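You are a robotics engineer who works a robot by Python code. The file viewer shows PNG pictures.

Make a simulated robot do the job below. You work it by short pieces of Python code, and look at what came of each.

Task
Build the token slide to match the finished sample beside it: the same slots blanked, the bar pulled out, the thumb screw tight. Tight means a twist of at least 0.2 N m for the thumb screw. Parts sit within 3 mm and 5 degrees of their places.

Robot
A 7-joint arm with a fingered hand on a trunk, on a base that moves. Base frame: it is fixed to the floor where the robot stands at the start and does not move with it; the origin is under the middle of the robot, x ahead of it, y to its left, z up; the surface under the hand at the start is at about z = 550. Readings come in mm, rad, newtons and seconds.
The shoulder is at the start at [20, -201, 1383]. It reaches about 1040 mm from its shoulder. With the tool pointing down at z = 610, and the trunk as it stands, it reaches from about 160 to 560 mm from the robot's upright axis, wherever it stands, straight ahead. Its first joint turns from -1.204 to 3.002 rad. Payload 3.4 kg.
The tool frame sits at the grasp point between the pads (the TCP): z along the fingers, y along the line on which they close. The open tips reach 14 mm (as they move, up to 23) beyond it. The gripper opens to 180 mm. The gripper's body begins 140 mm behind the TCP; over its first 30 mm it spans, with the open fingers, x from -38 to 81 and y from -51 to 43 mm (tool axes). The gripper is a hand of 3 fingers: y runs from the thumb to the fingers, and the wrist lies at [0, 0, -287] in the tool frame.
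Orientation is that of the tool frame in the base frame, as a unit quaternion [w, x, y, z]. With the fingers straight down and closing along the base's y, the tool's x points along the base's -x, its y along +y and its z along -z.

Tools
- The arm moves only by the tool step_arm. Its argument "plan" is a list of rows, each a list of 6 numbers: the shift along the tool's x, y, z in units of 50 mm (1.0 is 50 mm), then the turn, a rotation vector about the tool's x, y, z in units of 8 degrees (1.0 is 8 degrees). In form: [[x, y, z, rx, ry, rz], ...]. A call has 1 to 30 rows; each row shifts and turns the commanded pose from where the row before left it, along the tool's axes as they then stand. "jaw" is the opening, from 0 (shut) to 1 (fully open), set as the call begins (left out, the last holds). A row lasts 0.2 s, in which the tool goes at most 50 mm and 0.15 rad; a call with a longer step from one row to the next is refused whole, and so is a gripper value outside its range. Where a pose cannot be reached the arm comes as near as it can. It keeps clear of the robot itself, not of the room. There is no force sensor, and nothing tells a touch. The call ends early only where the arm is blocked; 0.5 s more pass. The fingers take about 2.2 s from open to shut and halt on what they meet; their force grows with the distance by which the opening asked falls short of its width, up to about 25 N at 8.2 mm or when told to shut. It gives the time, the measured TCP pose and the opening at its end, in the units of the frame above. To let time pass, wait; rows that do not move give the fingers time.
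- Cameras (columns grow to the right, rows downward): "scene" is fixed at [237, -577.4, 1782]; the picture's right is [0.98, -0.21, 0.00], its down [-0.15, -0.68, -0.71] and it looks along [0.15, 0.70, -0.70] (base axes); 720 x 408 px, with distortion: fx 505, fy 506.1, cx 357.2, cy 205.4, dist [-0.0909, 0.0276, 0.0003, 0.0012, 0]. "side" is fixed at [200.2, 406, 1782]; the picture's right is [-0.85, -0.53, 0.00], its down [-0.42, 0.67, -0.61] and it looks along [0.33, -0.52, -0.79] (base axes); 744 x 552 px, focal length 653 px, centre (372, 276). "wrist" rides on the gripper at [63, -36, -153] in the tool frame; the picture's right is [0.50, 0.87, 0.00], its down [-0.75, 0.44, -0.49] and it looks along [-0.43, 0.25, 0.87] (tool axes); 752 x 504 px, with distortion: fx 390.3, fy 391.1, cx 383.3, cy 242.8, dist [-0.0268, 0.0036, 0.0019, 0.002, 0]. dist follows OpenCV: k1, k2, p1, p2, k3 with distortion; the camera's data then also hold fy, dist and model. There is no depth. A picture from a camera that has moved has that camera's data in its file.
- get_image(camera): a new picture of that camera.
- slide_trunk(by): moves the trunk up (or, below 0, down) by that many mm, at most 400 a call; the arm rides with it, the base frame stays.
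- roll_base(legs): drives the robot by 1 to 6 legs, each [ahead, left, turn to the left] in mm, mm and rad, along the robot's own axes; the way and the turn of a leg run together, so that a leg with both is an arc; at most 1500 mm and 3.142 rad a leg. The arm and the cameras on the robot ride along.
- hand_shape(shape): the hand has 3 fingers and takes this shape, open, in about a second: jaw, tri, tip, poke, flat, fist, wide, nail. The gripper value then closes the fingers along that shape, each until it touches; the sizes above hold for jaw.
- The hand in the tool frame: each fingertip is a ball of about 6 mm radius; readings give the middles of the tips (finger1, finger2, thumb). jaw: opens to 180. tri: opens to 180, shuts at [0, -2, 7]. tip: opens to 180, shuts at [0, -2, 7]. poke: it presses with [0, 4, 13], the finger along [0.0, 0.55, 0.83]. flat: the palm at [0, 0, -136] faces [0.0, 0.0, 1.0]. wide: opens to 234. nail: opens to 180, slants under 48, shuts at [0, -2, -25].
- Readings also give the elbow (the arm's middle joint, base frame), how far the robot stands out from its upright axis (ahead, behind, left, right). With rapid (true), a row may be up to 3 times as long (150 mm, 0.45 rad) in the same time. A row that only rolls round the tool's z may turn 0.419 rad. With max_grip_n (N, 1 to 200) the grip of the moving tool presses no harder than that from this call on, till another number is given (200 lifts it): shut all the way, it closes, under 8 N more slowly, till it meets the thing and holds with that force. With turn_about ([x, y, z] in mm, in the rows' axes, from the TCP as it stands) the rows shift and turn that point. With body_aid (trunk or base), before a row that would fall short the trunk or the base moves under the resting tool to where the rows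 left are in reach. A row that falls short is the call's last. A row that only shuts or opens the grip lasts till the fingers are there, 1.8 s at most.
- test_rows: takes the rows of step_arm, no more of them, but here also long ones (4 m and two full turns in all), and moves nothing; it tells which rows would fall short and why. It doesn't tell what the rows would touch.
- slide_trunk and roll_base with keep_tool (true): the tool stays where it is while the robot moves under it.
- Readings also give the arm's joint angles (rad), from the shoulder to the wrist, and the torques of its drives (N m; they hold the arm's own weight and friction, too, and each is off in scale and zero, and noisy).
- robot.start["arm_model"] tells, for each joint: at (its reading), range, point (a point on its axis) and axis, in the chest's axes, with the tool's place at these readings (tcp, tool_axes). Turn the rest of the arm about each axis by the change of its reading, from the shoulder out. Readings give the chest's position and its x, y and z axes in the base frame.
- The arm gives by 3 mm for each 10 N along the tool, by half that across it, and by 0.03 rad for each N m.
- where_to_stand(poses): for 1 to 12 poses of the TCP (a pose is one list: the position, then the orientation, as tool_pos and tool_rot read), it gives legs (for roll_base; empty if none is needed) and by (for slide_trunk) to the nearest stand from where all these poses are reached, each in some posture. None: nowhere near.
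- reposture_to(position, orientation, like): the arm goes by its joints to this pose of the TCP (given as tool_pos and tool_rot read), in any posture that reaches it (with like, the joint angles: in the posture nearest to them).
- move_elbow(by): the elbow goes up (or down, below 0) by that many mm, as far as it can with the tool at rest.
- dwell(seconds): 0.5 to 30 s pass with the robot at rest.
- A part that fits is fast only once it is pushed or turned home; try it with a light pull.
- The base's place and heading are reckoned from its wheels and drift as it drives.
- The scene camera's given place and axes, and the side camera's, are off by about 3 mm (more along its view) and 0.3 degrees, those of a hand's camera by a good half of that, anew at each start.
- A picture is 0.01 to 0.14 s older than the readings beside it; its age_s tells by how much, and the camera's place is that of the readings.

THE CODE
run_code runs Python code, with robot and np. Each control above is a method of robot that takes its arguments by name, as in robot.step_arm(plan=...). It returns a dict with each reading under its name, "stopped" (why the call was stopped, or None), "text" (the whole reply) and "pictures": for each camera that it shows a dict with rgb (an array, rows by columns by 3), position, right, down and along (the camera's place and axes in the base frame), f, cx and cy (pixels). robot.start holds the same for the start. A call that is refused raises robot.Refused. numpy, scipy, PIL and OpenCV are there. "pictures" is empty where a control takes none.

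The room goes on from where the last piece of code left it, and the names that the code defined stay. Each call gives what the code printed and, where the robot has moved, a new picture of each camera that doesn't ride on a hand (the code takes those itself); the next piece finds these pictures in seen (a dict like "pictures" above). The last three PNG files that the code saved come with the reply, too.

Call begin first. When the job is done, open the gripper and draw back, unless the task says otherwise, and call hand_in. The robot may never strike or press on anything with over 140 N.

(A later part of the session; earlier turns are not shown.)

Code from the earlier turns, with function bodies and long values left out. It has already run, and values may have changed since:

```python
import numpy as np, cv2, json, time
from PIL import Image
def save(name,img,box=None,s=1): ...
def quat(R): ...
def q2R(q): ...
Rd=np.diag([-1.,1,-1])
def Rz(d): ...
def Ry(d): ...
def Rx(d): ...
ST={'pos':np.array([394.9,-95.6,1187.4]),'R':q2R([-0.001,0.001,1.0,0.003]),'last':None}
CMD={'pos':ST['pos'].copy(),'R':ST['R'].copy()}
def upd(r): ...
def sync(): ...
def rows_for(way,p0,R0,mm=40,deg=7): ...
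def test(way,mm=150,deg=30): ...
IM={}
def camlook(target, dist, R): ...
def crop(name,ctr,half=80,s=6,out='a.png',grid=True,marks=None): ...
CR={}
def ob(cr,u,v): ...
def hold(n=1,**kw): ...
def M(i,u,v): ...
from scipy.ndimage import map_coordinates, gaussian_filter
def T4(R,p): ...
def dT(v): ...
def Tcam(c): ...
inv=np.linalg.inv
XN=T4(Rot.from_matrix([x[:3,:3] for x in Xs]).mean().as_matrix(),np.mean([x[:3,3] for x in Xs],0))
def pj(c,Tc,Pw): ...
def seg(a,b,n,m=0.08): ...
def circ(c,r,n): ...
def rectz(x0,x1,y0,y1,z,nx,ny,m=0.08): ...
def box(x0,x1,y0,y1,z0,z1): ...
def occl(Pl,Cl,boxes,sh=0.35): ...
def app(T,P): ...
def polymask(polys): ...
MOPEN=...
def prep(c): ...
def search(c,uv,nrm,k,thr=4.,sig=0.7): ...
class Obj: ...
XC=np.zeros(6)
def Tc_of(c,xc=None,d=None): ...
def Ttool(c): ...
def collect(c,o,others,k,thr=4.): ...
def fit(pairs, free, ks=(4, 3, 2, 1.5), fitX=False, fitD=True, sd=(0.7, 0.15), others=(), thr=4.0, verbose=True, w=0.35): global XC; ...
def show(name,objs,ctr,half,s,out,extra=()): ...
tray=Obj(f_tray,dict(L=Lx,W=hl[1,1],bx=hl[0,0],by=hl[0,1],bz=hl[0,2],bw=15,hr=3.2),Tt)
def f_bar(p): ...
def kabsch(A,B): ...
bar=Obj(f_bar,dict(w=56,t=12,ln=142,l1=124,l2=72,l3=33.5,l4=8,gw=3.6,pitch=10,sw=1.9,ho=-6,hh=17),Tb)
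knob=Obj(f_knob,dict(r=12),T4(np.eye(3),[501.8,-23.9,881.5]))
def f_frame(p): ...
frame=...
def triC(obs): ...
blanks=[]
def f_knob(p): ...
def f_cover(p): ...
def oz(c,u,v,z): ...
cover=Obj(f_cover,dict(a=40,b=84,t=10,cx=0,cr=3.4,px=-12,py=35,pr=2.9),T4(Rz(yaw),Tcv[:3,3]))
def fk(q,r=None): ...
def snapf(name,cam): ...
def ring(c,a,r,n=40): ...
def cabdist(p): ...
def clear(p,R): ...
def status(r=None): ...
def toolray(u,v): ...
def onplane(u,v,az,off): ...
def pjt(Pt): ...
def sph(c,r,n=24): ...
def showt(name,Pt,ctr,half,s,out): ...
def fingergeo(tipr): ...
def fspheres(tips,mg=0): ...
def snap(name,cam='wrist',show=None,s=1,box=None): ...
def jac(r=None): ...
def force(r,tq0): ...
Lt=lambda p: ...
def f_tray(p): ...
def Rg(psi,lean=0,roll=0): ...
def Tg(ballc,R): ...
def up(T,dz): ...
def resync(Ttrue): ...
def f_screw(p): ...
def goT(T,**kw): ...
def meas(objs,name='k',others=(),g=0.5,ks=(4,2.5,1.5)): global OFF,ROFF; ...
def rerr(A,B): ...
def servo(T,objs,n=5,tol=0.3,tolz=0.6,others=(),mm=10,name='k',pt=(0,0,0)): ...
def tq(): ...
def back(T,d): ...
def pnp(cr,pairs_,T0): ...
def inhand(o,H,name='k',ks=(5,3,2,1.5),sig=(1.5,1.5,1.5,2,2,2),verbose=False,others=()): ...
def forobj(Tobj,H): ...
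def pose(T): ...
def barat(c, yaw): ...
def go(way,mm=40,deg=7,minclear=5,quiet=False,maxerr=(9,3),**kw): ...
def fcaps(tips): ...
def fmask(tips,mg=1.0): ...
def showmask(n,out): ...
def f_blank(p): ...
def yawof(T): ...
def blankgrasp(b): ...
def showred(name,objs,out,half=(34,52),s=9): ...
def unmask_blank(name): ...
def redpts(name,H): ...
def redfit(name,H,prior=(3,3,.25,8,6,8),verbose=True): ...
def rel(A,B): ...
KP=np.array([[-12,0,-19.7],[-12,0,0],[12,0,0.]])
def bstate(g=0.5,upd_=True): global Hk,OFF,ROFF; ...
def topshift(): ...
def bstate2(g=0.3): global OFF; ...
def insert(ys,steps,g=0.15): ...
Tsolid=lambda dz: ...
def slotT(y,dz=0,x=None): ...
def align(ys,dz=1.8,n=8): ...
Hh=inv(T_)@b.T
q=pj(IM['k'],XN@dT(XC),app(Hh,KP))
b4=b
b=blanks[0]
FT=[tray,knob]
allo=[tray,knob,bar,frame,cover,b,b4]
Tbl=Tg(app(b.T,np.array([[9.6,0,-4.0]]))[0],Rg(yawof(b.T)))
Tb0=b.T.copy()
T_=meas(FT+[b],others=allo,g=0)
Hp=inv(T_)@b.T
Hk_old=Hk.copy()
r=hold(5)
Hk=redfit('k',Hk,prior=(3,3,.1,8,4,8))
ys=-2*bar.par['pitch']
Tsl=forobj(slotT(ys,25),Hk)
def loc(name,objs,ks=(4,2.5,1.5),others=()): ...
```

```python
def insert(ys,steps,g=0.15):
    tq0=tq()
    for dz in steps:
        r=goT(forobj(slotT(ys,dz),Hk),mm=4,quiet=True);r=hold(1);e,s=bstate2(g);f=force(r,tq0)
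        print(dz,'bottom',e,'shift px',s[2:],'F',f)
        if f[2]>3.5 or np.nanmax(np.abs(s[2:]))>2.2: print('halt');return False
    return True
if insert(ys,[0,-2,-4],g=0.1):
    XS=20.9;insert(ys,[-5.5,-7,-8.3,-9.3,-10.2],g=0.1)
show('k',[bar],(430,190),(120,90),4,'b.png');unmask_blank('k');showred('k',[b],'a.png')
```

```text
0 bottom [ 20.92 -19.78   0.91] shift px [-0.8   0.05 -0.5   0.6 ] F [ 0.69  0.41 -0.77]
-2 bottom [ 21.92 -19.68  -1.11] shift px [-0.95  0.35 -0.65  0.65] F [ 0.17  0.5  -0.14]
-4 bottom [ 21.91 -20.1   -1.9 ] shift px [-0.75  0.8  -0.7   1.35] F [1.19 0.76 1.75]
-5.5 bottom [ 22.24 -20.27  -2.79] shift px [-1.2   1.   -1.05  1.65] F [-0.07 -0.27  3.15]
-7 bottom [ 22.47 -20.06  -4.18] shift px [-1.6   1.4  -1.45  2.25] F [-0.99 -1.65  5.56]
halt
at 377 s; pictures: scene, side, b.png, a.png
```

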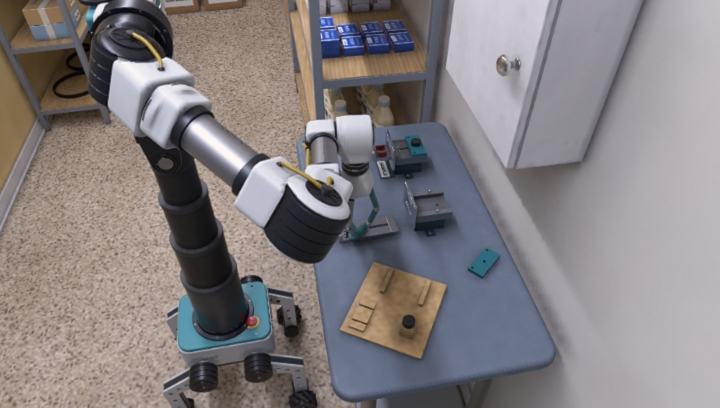

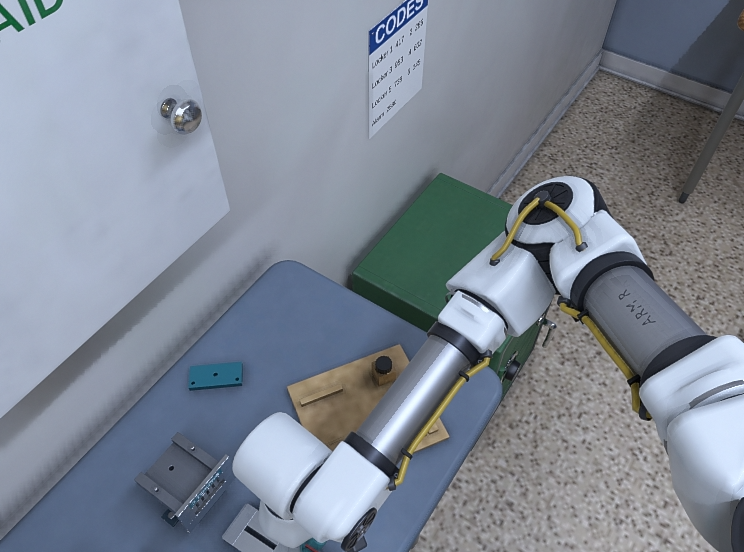

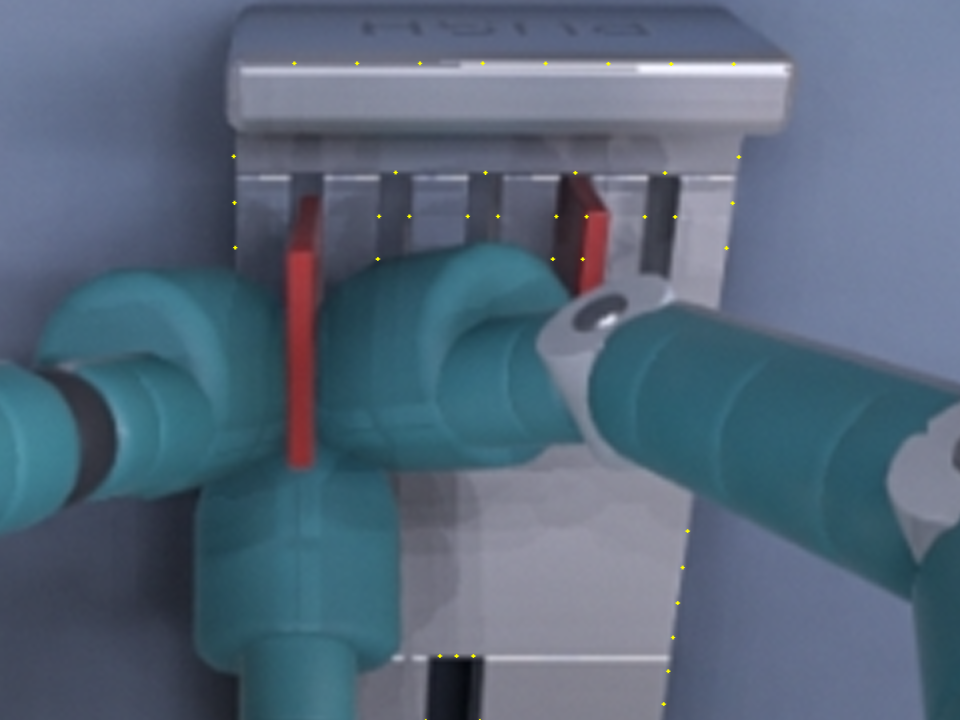

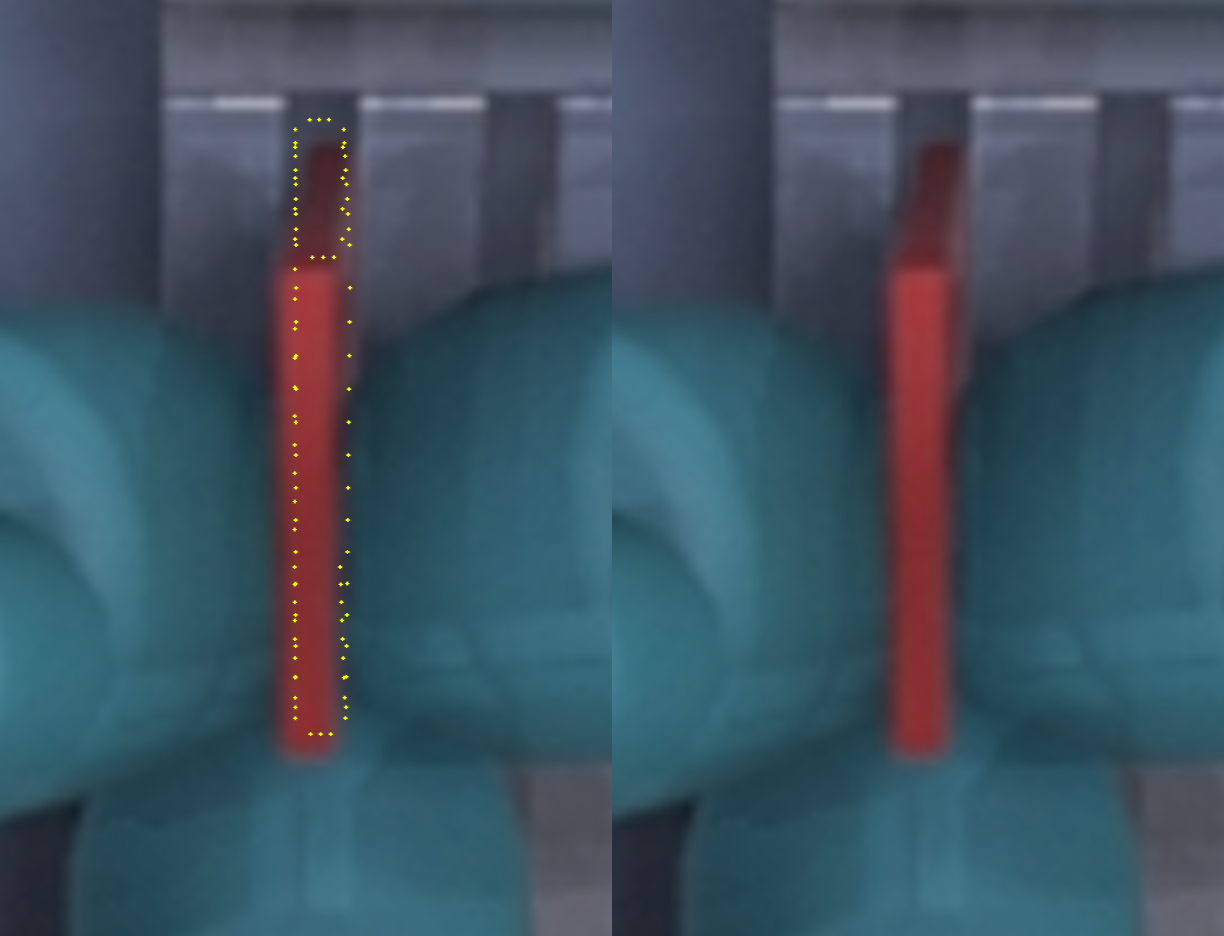

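```python
XS=20.6
goT(forobj(slotT(ys,4),Hk),mm=4,quiet=True);hold(3);snap('k');Hk=redfit('k',Hk,prior=(2,2,.1,4,1.5,4))
print(align(ys,n=10))
if insert(ys,[0,-2,-4],g=0.1):
    insert(ys,[-5.5,-7,-8.3,-9.3,-10.2],g=0.1)
unmask_blank('k');showred('k',[b],'a.png')
```

```text
red [384.81 147.32 385.12 161.56 386.59 215.24] w [5.5 6.6 6.3] chg [ 0.29 -0.17  0.03 -0.07  1.03  1.71] res 2.1
   bottom near [  9.43 -20.39   2.19] far [ 33.43 -20.39   2.38] rpy [ 0.3  -0.45  0.  ] chg [-0.15  0.04  0.03  0.18 -0.48 -0.22] 76 0.1
   bottom near [  8.45 -19.79   2.4 ] far [ 32.45 -20.06   2.4 ] rpy [ 0.23  0.02 -0.64] chg [-0.02  0.13  0.03  0.13 -0.05 -0.63] 76 0.12
   bottom near [  8.68 -19.75   0.94] far [ 32.68 -20.03   0.96] rpy [ 0.09 -0.05 -0.66] chg [-0.04  0.14  0.03 -0.08 -0.09 -0.68] 75 0.13
   bottom near [  9.04 -19.55   2.06] far [ 33.03 -20.     2.46] rpy [ 0.36 -0.96 -1.09] chg [-0.29 -0.06  0.03  0.31 -0.97 -1.12] 76 0.14
   bottom near [  9.02 -19.55   2.03] far [ 33.01 -20.03   2.35] rpy [ 0.36 -0.76 -1.14] chg [-0.28 -0.08  0.03  0.31 -0.8  -1.17] 76 0.12
   bottom near [  8.98 -19.57   2.03] far [ 32.98 -20.03   2.39] rpy [ 0.35 -0.86 -1.09] chg [-0.3  -0.06  0.03  0.31 -0.88 -1.12] 76 0.11
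   bottom near [  9.02 -20.12   1.53] far [ 33.02 -20.57   1.92] rpy [ 0.76 -0.93 -1.08] chg [-0.28 -0.06  0.03  0.75 -0.89 -1.12] 76 0.15
   bottom near [  9.19 -20.13   1.54] far [ 33.18 -20.58   1.92] rpy [ 0.76 -0.91 -1.07] chg [-0.29 -0.06  0.03  0.75 -0.88 -1.12] 76 0.13
   bottom near [  7.72 -19.98   1.94] far [ 31.72 -20.3    2.05] rpy [ 1.36 -0.26 -0.77] chg [-0.36 -0.52  0.04  1.36 -0.3  -0.8 ] 75 0.13
   bottom near [  8.18 -19.87   1.76] far [ 32.18 -20.2    2.03] rpy [ 1.14 -0.65 -0.78] chg [-0.35 -0.52  0.03  1.15 -0.7  -0.8 ] 75 0.09
True
0 bottom [ 20.42 -19.74  -0.5 ] shift px [-0.55 -1.7  -1.95 -0.15] F [-0.1  -0.34  0.66]
-2 bottom [ 20.48 -19.62  -2.52] shift px [-0.55 -1.25 -2.    0.05] F [ 0.16 -0.12 -0.08]
-4 bottom [ 19.73 -20.11  -3.73] shift px [-1.85 -0.4  -1.85  0.3 ] F [-0.13 -0.5   1.8 ]
-5.5 bottom [ 21.39 -19.69  -5.6 ] shift px [-2.1   1.45 -1.95  1.05] F [ 1.24  0.58 -1.86]
-7 bottom [ 20.16 -20.18  -6.83] shift px [-1.1  -2.1  -1.85 -0.55] F [ 0.07  1.05 -1.69]
-8.3 bottom [ 20.83 -19.78  -9.45] shift px [-1.1  -2.1  -1.75 -0.55] F [ 0.31  0.21 -1.4 ]
-9.3 bottom [ 20.93 -19.62 -10.14] shift px [-1.1  -2.15 -1.7  -0.55] F [-0.51 -0.09 -0.15]
-10.2 bottom [ 22.01 -19.68  -9.62] shift px [-1.25 -2.2  -1.8  -0.55] F [-0.7  -0.48  1.33]
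halt
at 398 s; pictures: scene, side, a.png
```

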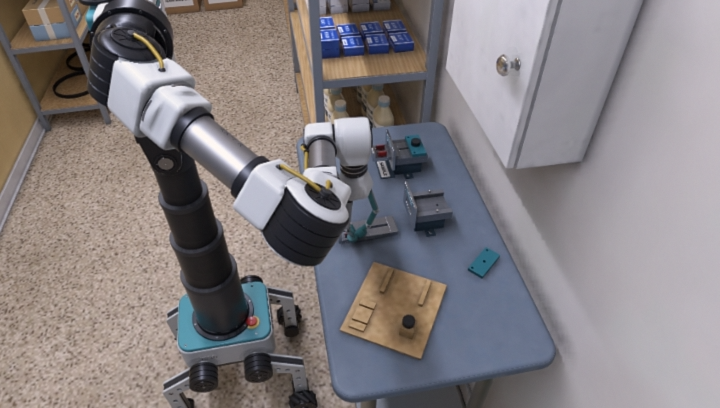

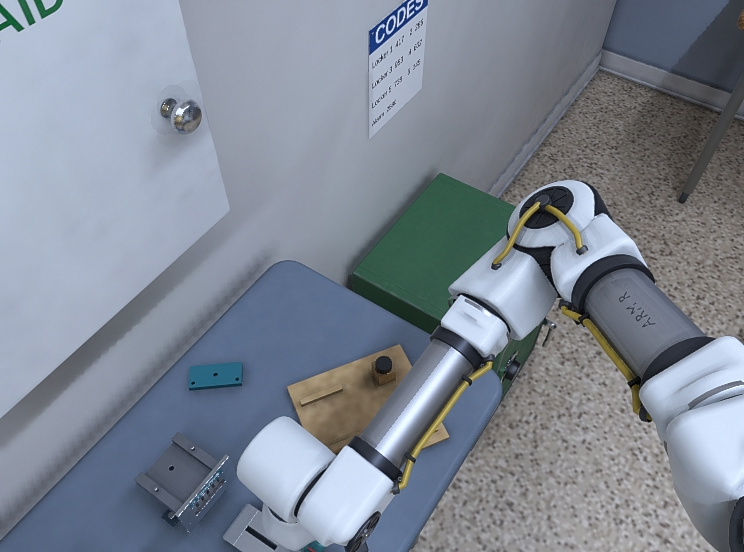

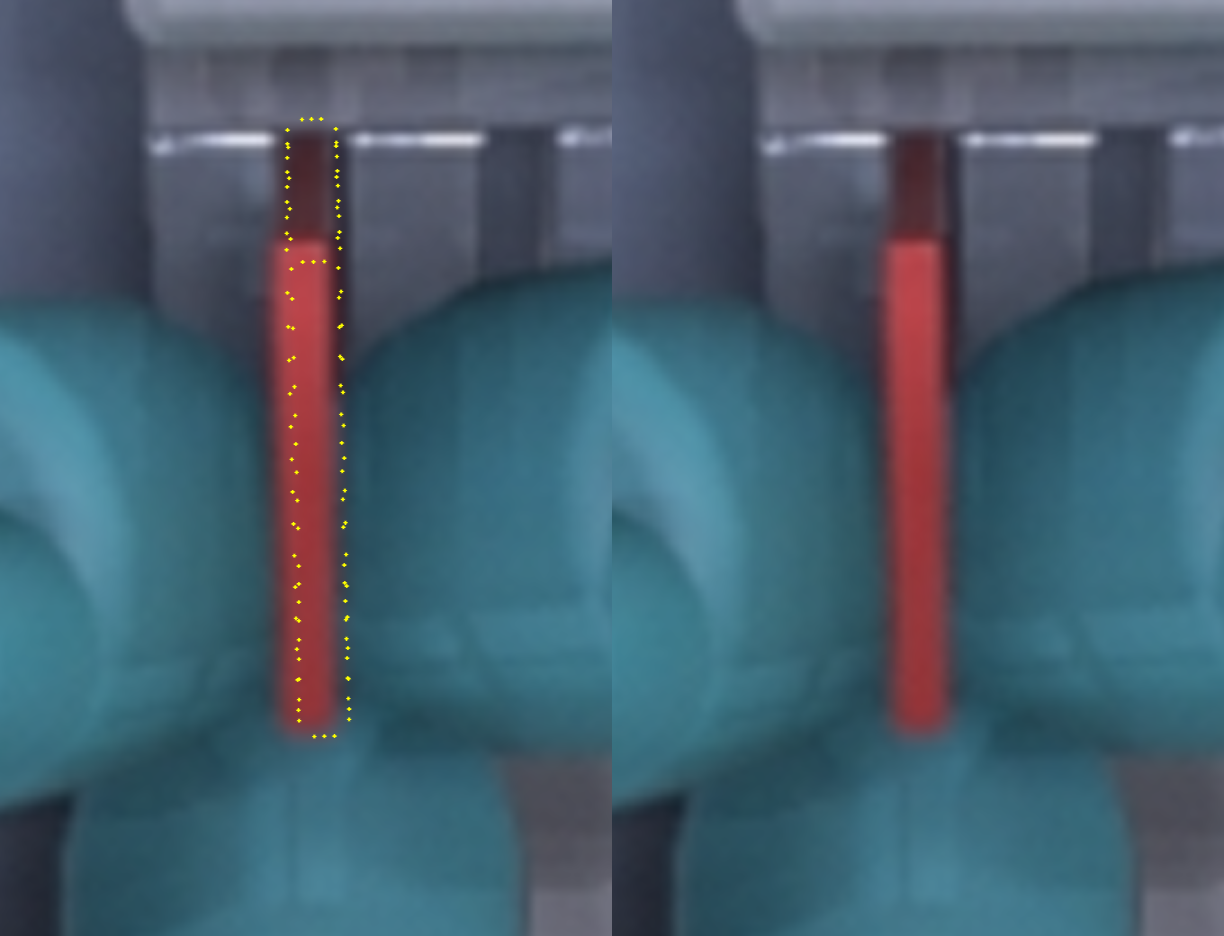

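```python
r=hold(3,jaw=0.07);print(r['gripper_width'],r['fingertips'])
go((CMD['pos']+[0,0,35],CMD['R']),mm=6,quiet=True);go((CMD['pos']+[0,0,15],CMD['R']),quiet=True);hold(1,jaw=1.0,max_grip_n=200)
b1=b;b1.T=slotT(ys,-9.7,20.5);b4.T=slotT(10.05,-9.7,20.5)
BV=[]
for i,(yaw,tg,dd) in enumerate([(-30,(400,247,855),225),(-100,(400,247,855),215),(40,(400,247,855),215)]):
    R=Rz(yaw)@Rd;goT(T4(R,camlook(tg,dd,R)),quiet=True,deg=8);hold(2);snap('y%d'%i);BV.append('y%d'%i)
fit([(n,o) for n in BV for o in(bar,b1,b4)],{bar:([2,2,.2,.01,.01,2],{}),b1:([1,1,1,3,2,1],{}),b4:([1,1,1,3,2,1],{})},ks=(4,3,2,1.5),sd=(.6,.1))
print(rel(bar.T,b1.T),rel(bar.T,b4.T))
ims=[]
for n in BV: show(n,[bar,b1,b4],app(bar.T,np.array([[20,0,5.]]))[0],(70,70),3.5,'a.png');ims.append(np.array(Image.open('a.png')))
save('a.png',np.hstack(ims))
```

```text
12.9 [[10.5, 4.9, 7.1], [-9.6, 4.4, 5.9], [0.9, -12.4, 7.5]]
n 682 med|r| 0.124
 pose [368.44 247.13 850.36] rpy [ 0.   -0.    0.17] sig [0.32 0.32 0.17 0.01 0.01 0.07]
 pose [389.39 227.04 863.33] rpy [-1.   -0.12 -0.14] sig [0.32 0.31 0.21 0.94 0.61 0.32]
 pose [388.71 257.57 863.56] rpy [0.56 0.08 0.3 ] sig [0.32 0.32 0.22 0.91 0.65 0.32]
[ 20.89 -20.16  12.97  -1.    -0.12  -0.31] [20.29 10.38 13.2   0.56  0.08  0.14]
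at 413 s; pictures: scene, side, a.png
```

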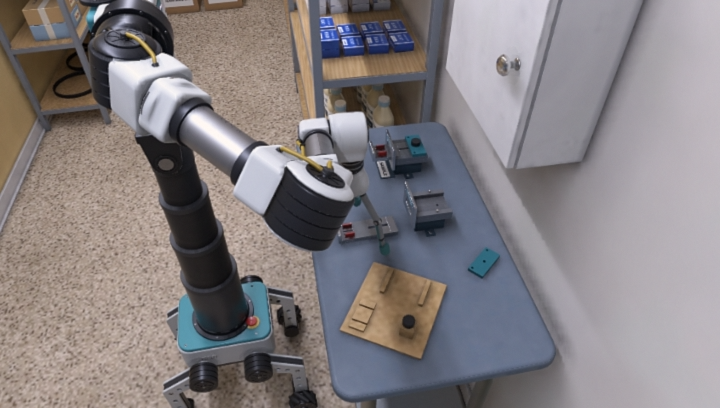

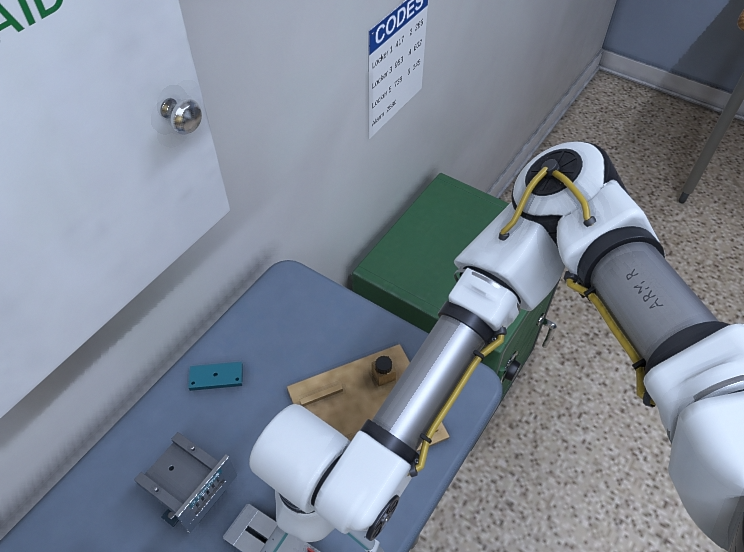

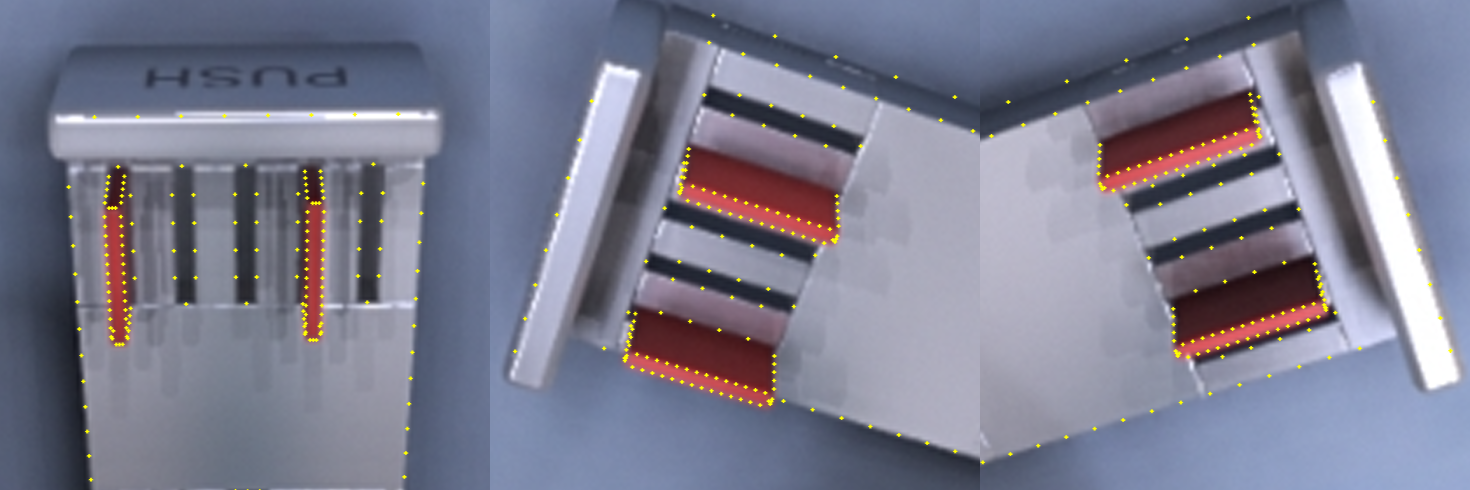

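```python
def loc(name,objs,ks=(4,2.5,1.5),others=()):
    rr=fit([(name,o) for o in objs],{},ks=ks,verbose=False,sd=(0.8,0.12),others=list(others));return Ttool(IM[name]),len(rr),np.median(np.abs(rr))
L1=inv(bar.T)@b1.T;L4=inv(bar.T)@b4.T
_fb=f_bar
def f_bar2(p):
    E,B_=_fb(p);h=p['w']/2
    ex=[seg((-0.2,-h,p['hh']),(-0.2,h,p['hh']),8,.12)][:0]
    for L in(L1,L4):
        x,y,z=L[:3,3];B_=B_+[box(x-12.4,x+12.4,y-1.9,y+1.9,-1,z+.4)]
    B_[1]=box(p['ho']-.5,0,-30,30,-p['t'],p['hh']+.3)
    return E,B_
bar.fn=f_bar2
r=robot.hand_shape(shape='tri');upd(r)
GB2=Tg([13,0,-3.6],Rz(30)@Rd);Tb=bar.T@GB2
goT(up(Tb,45),jaw=0.48,mm=25,quiet=True)
servo(up(Tb,22),[bar],n=2,tol=.5)
goT(up(Tb,6),mm=6,quiet=True);tq0=tq()
for dz in(3,1.5,0.5,0):
    r=goT(up(Tb,dz),mm=4,quiet=True);T_=meas([bar],g=.3 if dz>1 else 0);f=force(r,tq0);print(dz,(inv(bar.T)@T_)[:3,3],f,ST['n'])
    if f[2]>2.5:break
print(r['fingertips'])
show('k',[bar],(376,252),(376,252),1.6,'a.png')
```

```text
servo [ 0.05 -1.05 -0.65] [-0.2   0.05 -0.18] (140, np.float64(0.11))
  servo [ 0.52  0.23 -1.08] [-0.15 -0.07 -0.22] (139, np.float64(0.1))
3 [12.98 -0.82  6.08] [ 0.06  0.22 -0.29] (131, np.float64(0.14))
1.5 [13.35 -0.01  5.25] [0.11 0.11 0.17] (129, np.float64(0.11))
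0.5 [13.22 -0.06  4.85] [-0.31 -0.03  0.84] (129, np.float64(0.13))
0 [13.24  0.13  3.91] [1.76 1.13 0.16] (129, np.float64(0.11))
[[42.4, 25.1, 7.0], [-43.3, 24.3, 6.9], [0.7, -48.5, 6.9]]
at 422 s; pictures: scene, side, a.png
```

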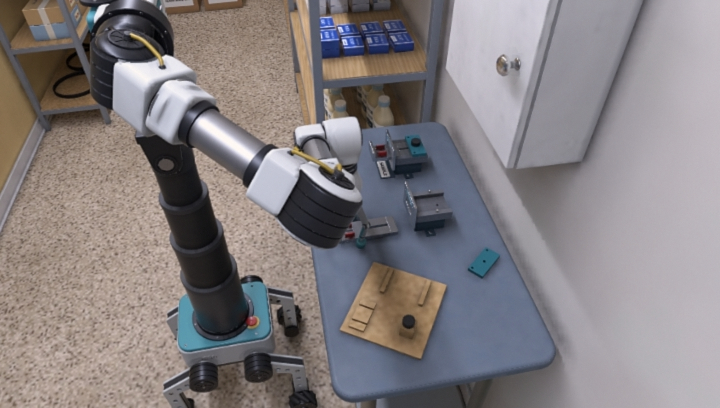

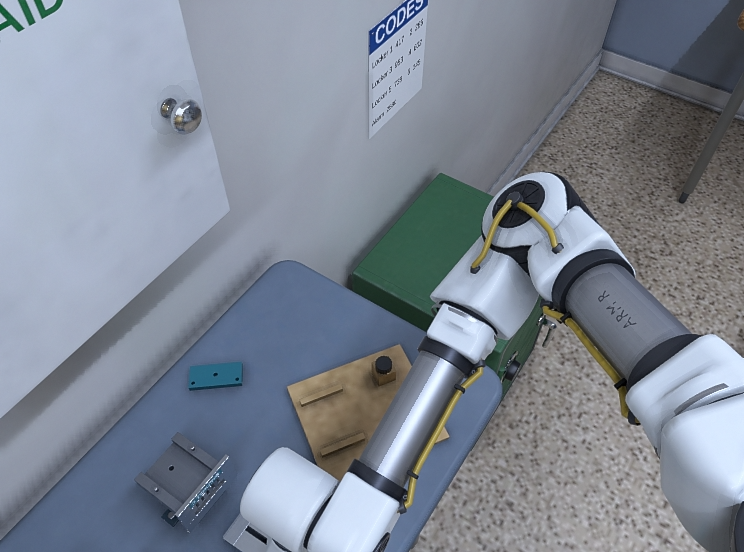

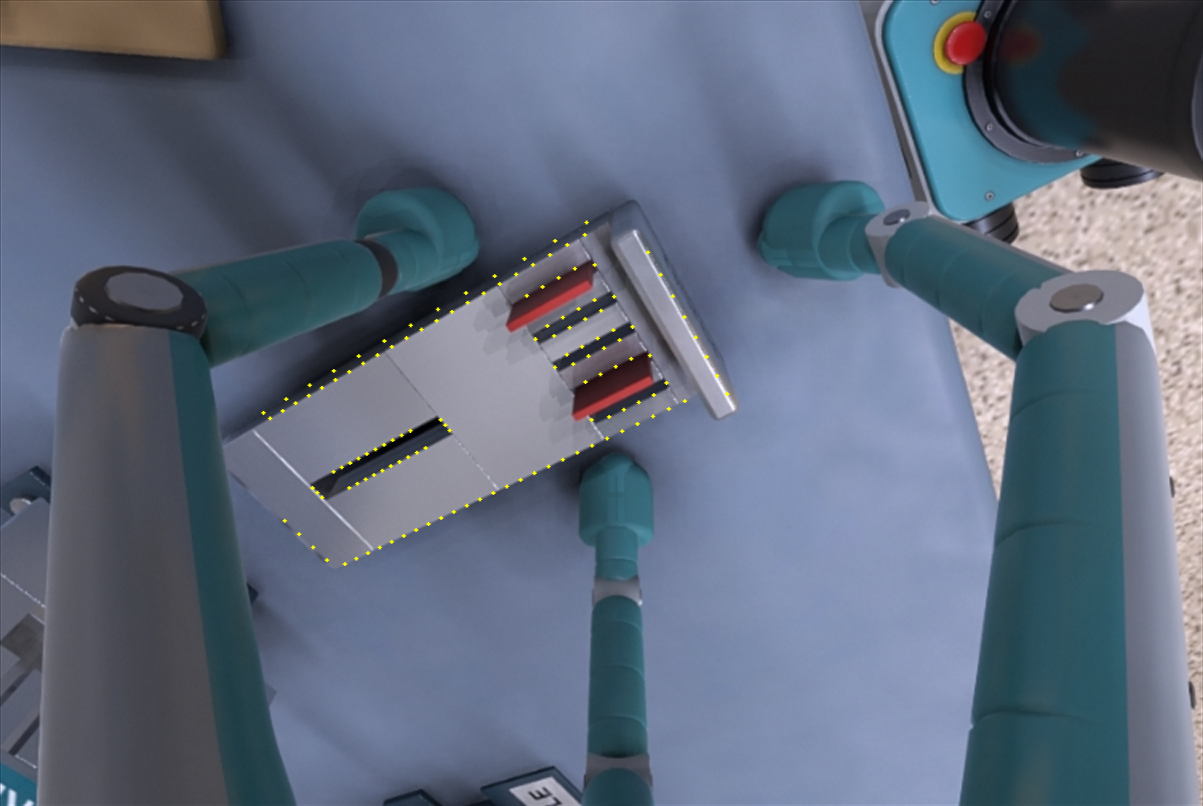

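```python
goT(up(Tb,-0.6),quiet=True)
r=hold(5,jaw=0.0,max_grip_n=6);print(r['t'],r['gripper_width'],r['fingertips'],force(r,tq0))
r=hold(5);print(r['t'],r['gripper_width'],r['fingertips'],force(r,tq0))
snap('k');Hb=inhand(bar,inv(GB2),ks=(8,5,3,2,1.5),sig=(3,3,1,2,2,2));print('tips in bar',app(inv(Hb),np.array(r['fingertips'])))
show('k',[bar],(376,252),(300,200),2,'a.png')
```

```text
423.8 62.2 [[27.5, 15.2, 7.0], [-34.0, 19.7, 7.5], [0.0, -38.3, 8.2]] [-0.18  0.5   1.47]
425.0 57.1 [[21.2, 12.2, 6.0], [-32.2, 19.2, 7.1], [-0.3, -36.8, 7.6]] [ 0.49  1.36 -0.75]
  in-hand change [1.67 1.25 0.1 ] [ 0.    0.06 -0.54] 116 0.12
tips in bar [[-13.12  -1.41  -2.72]
 [ 29.32  31.75  -3.78]
 [ 30.3  -32.69  -4.27]]
at 425 s; pictures: scene, side, a.png
```

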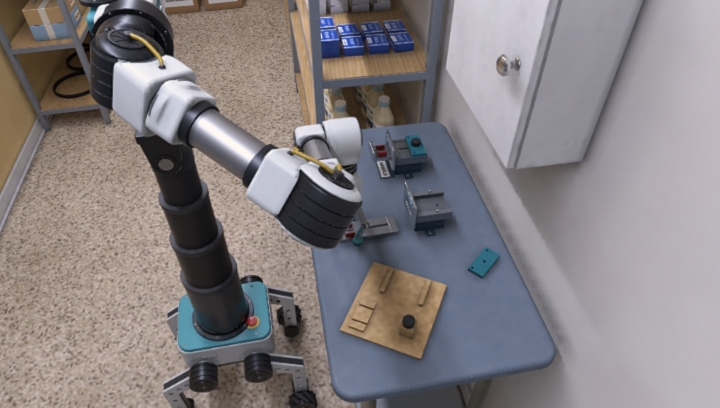

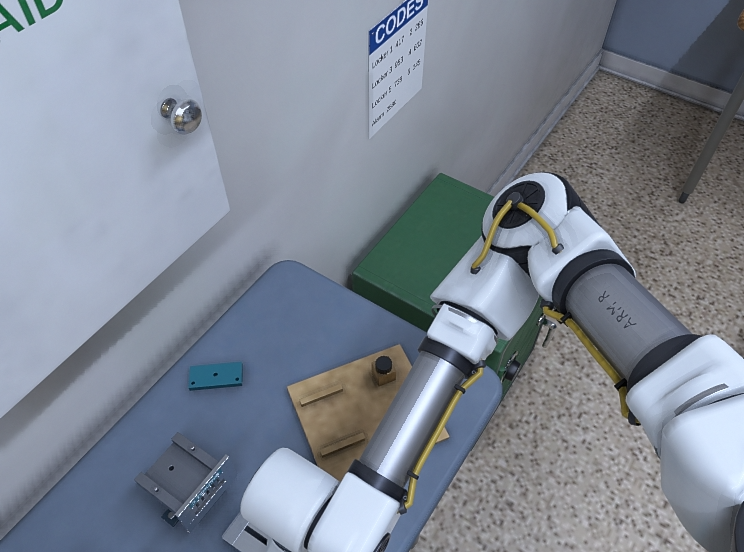

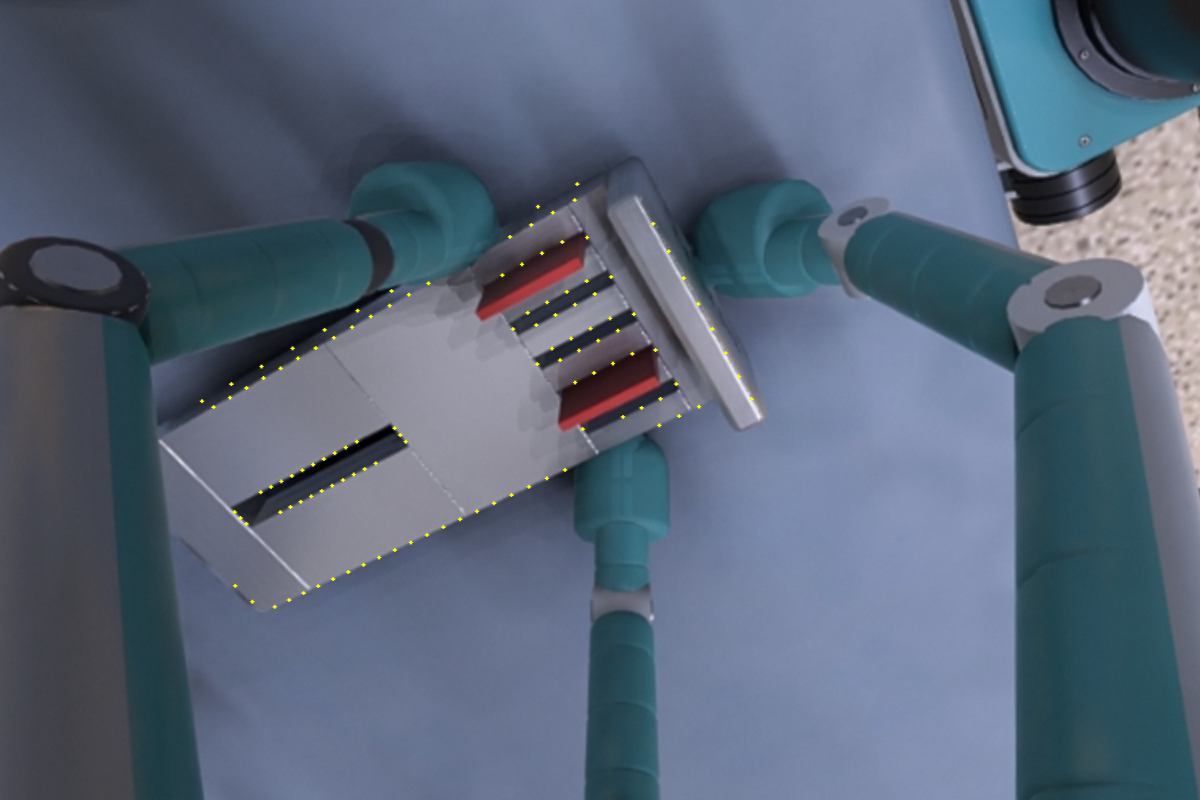

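```python
r=hold(4,max_grip_n=17);print(r['t'],r['gripper_width'],r['fingertips']);snap('k');Hb=inhand(bar,Hb)
def nose(T=None):
    T=bar.T if T is None else T
    return app(T,np.array([[143,0,-6.]]))[0]
r=goT(up(Tb,4),mm=2,quiet=True);snap('k');Hb=inhand(bar,Hb);print(r['t'],nose(),r['fingertips'])
r=goT(up(Tb,10),mm=3,quiet=True);snap('k');Hb=inhand(bar,Hb);print(r['t'],nose(),r['fingertips'])
for i in range(3):
    r=hold(8);snap('k');Hb=inhand(bar,Hb);print(r['t'],nose(Hb),r['fingertips'])
print(rel(inv(GB2),Hb),'tips in bar',app(inv(Hb),np.array(r['fingertips'])))
show('k',[bar],(376,252),(300,200),2,'a.png')
```

```text
425.9 54.1 [[13.4, 8.3, 4.8], [-30.2, 19.9, 5.5], [0.3, -35.1, 7.1]]
  in-hand change [1.55 0.74 0.58] [-0.22  0.07  0.53] 98 0.09
  in-hand change [1.91 0.07 0.2 ] [ 0.11  1.36 -0.91] 96 0.12
427.0 [516.06 247.91 844.85] [[13.5, 8.4, 5.2], [-32.2, 18.1, 7.4], [0.3, -35.1, 7.1]]
  in-hand change [1.58 0.11 0.62] [-0.21  2.31 -0.93] 103 0.14
428.2 [515.07 246.4  845.1 ] [[13.5, 8.4, 5.2], [-33.0, 18.0, 7.5], [0.3, -35.1, 7.1]]
  in-hand change [ 0.19  0.14 -0.39] [-0.5  -0.53 -0.27] 104 0.2
429.9 [-116.4   -70.84   16.45] [[14.1, 9.1, 5.3], [-33.0, 18.0, 7.5], [0.3, -35.1, 7.1]]
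  in-hand change [-0.12 -0.18  0.01] [-0.01 -0.08  0.22] 103 0.2
431.6 [-116.5   -70.49   16.24] [[14.0, 8.1, 5.0], [-33.0, 18.0, 7.5], [0.3, -35.1, 7.1]]
  in-hand change [0.1  0.03 0.1 ] [ 0.09  0.08 -0.03] 103 0.19
433.3 [-116.56  -70.55   16.35] [[13.7, 8.8, 5.0], [-33.0, 18.0, 7.5], [0.3, -35.1, 7.1]]
[ 6.88  2.1   1.17 -0.81  3.26 -1.95] tips in bar [[ -9.92  -1.63  -3.36]
 [ 24.93  30.89  -3.42]
 [ 24.74 -31.78  -3.91]]
at 433 s; pictures: scene, side, a.png
```

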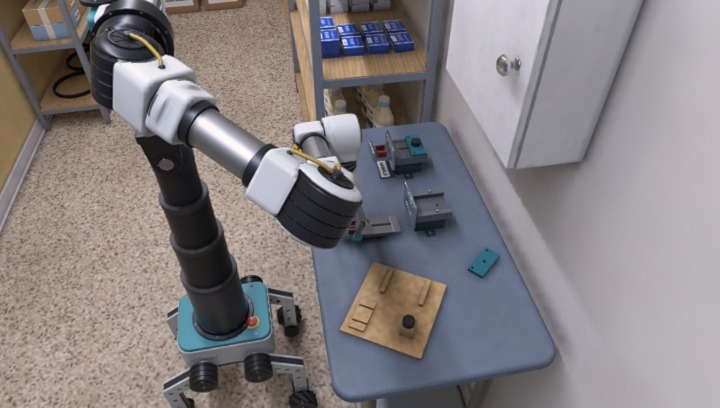

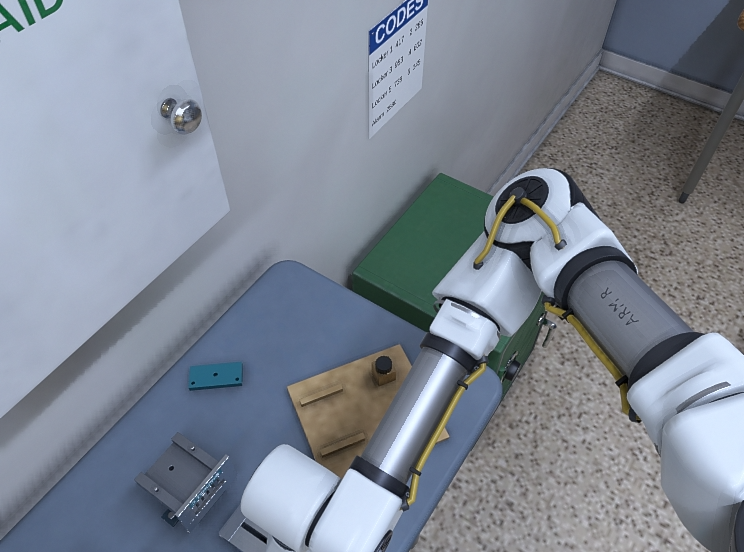

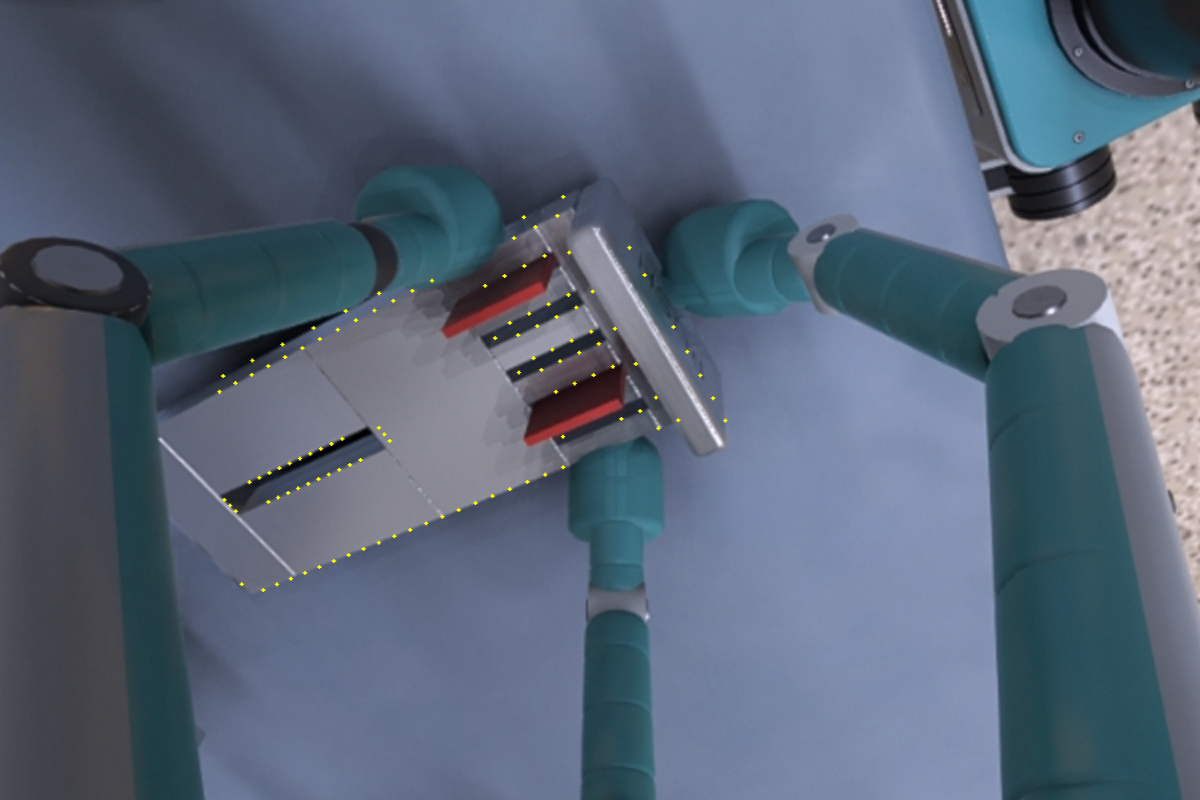

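```python
cr=CR['a.png'];IM['bg']=IM['k'];cr=('bg',)+cr[1:]
def search_ridge(c,uv,nrm,k,thr=3.,sig=0.8):
    g=prep(c);st=0.25;s=np.arange(-k-3,k+3.01,st);tn=np.c_[-nrm[:,1],nrm[:,0]];pr=0
    for ch in g:
        for tt in(-2,-1,0,1,2):
            Q=uv[:,None,:]+s[None,:,None]*nrm[:,None,:]+tt*tn[:,None,:]
            pr=pr+map_coordinates(ch,[Q[...,1],Q[...,0]],order=1,mode='nearest')/15
    G=np.abs(gaussian_filter(pr,(0,sig/st),order=(0,2))/st**2)
    pk=(G[:,1:-1]>G[:,:-2])&(G[:,1:-1]>=G[:,2:])&(np.abs(s[1:-1])<=k)[None]
    sc_=np.where(pk,G[:,1:-1]*np.exp(-0.5*(s[1:-1]/(1.0*k))**2),0)
    i=sc_.argmax(1)+1;ii=np.arange(len(uv));a,b_,d=G[ii,i-1],G[ii,i],G[ii,i+1]
    return s[i]+st*0.5*(a-d)/np.minimum(a-2*b_+d,-1e-9),(sc_.max(1)>0)&(b_>thr),b_
def collect(c,o,others,k,thr=4.):
    Tc=Tc_of(c);E,bx=o.fn(o.par);Pw=app(o.T,E[:,:3]);Tw=E[:,3:]@o.T[:3,:3].T
    ok=~occl(E[:,:3],app(inv(o.T),Tc[:3,3][None])[0],bx)
    for o2 in others:
        if o2 is not o: ok&=~occl(app(inv(o2.T),Pw),app(inv(o2.T),Tc[:3,3][None])[0],o2.fn(o2.par)[1],-0.5)
    ok&=((Pw-Tc[:3,3])@Tc[:3,2])>30
    uv=pj(c,Tc,Pw);t=pj(c,Tc,Pw+0.5*Tw)-uv;t/=np.linalg.norm(t,axis=1)[:,None]+1e-12;n=np.c_[-t[:,1],t[:,0]]
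    H,W=c['rgb'].shape[:2]
    ok&=(uv[:,0]>5)&(uv[:,0]<W-6)&(uv[:,1]>5)&(uv[:,1]<H-6)
    idx=np.where(ok)[0]
    m=c.get('mask',MOPEN if c['f']<400 else None)
    if m is not None: idx=idx[~m[uv[idx,1].round().astype(int),uv[idx,0].round().astype(int)]]
    if len(idx)==0: return idx,uv[idx],n[idx],idx
    off,good,mag=search(c,uv[idx],n[idx],k,thr)
    nr=getattr(o,'nridge',0)
    if nr:
        j=idx>=len(E)-nr
        if j.any(): off[j],good[j],_=search_ridge(c,uv[idx[j]],n[idx[j]],k)
    return idx[good],(uv[idx]+off[:,None]*n[idx])[good],n[idx][good],idx
def f_bar3(p):
    E,B_=f_bar2(p);h=p['w']/2
    Rg_=[seg((p[l],s*5.5,0),(p[l],s*h,0),7,.08) for l in('m1','m2') for s in(1,-1)]+[seg((p[l],y-2,0),(p[l],y+2,0),2,.2) for l in('m3','m4') for y in(-25,-15,-5,5,15,25)]
    return np.vstack([E]+Rg_),B_
bar.fn=f_bar3;bar.nridge=52;bar.par.update(m1=123.3,m2=71.9,m3=33.1,m4=8.2)
Tsave=bar.T.copy();bar.T=T4(Rz(0.17),[368.44,247.13,850.36])
fit([(n,bar) for n in BV],{bar:(None,dict(m1=.5,m2=.5,m3=.5,m4=.5,ho=.3,hh=.3))},ks=(2,1.5),fitD=False)
bar.T=pnp(cr,[((123.3,28,0),(295,575)),((71.9,-28,0),(305,349)),((71.9,28,0),(441,516)),((33,28,0),(567,464)),((8,28,0),(661,428)),((8,-28,0),(535,228)),((123.3,-3.6,0),(220,497)),((123.3,3.6,0),(236,514)),((71.9,-3.6,0),(367,426)),((-7.4,30,17.6),(724,444))],Tsave)
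Hb=inhand(bar,inv(Ttool(IM['bg']))@bar.T,name='bg',ks=(3,2,1.5))
print(rel(inv(GB2),Hb),'tips in bar',app(inv(Hb),np.array(r['fingertips'])),rel(np.eye(4),bar.T),nose())
show('bg',[bar],(376,252),(300,200),2,'a.png')
```

```text
n 534 med|r| 0.118
  {'m1': 123.89, 'm2': 72.07, 'm3': 33.45, 'm4': 8.49, 'ho': -7.35, 'hh': 17.51}
pnp res 2.97
  in-hand change [-1.45 -0.79  3.6 ] [-0.67  1.2   0.02] 148 0.14
[ 9.68  1.95  1.06  0.06  4.33 -1.49] tips in bar [[-12.68  -1.52  -3.63]
 [ 22.43  30.72  -3.51]
 [ 21.74 -31.95  -3.09]] [375.81 249.54 860.14   0.24   4.29  -1.02] [517.94 247.04 843.46]
at 433 s; pictures: a.png
```

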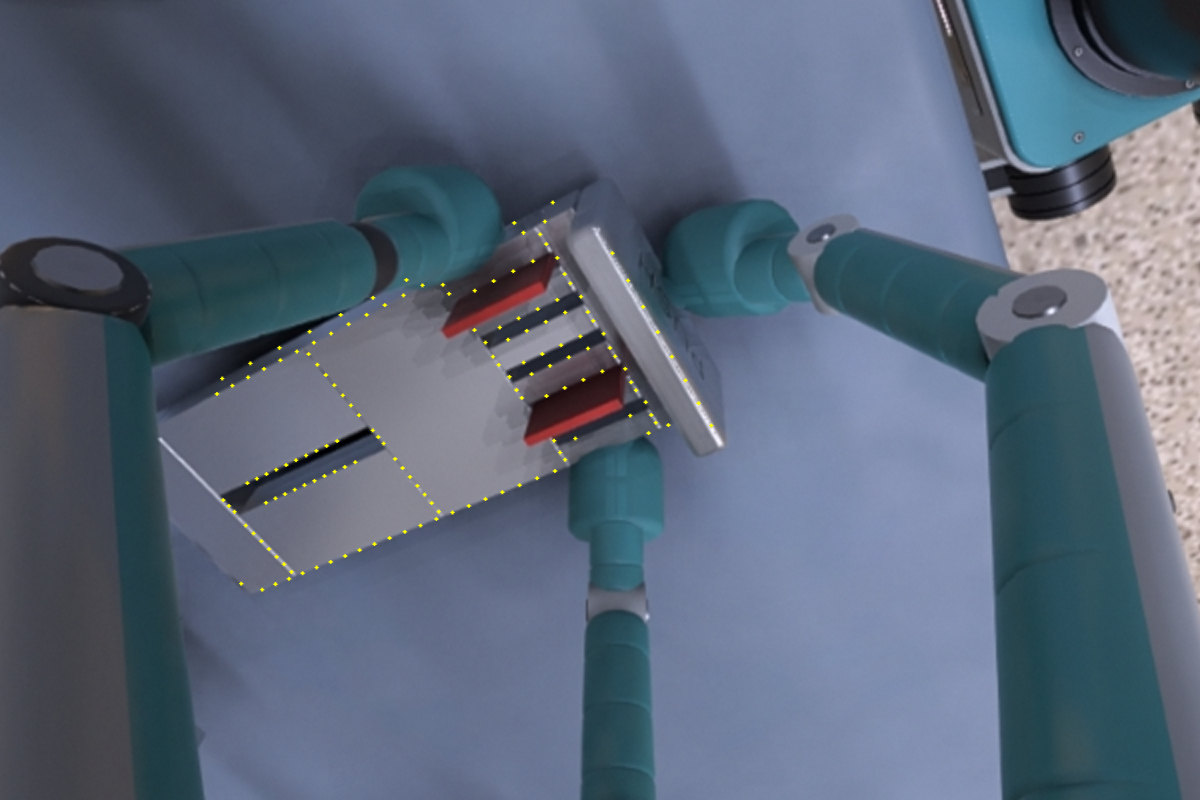

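```python
for dz in(13,16,19):
    r=goT(up(Tb,dz),mm=3,quiet=True);hold(2);snap('k');Hb=inhand(bar,Hb,ks=(6,4,3,2,1.5));tb=app(inv(Hb),np.array(ST['last']['fingertips']))
    print(dz,'pitch',rel(inv(GB2),Hb)[4].round(2),'nose',nose(),'tips',tb.ravel())
    if tb[1:,2].max()>-1.8: break
show('k',[bar],(376,252),(300,200),2,'a.png')
```

```text
in-hand change [-0.06 -0.16  0.98] [-0.12  1.54  0.04] 146 0.13
13 pitch 5.88 nose [518.14 246.41 844.32] tips [-12.49  -1.34  -4.95  22.63  30.87  -3.81  21.88 -31.81  -3.55]
  in-hand change [ 0.13 -0.01  0.63] [-0.05  1.52 -0.07] 152 0.12
16 pitch 7.4 nose [517.91 245.42 844.69] tips [-12.46  -1.34  -5.91  22.56  30.91  -3.82  21.89 -31.76  -3.63]
  in-hand change [0.03 0.01 0.05] [-0.06  0.19  0.  ] 151 0.13
19 pitch 7.59 nose [519.28 245.87 846.4 ] tips [-12.48  -1.35  -6.    22.55  30.9   -3.76  21.87 -31.77  -3.63]
at 437 s; pictures: scene, side, a.png
```

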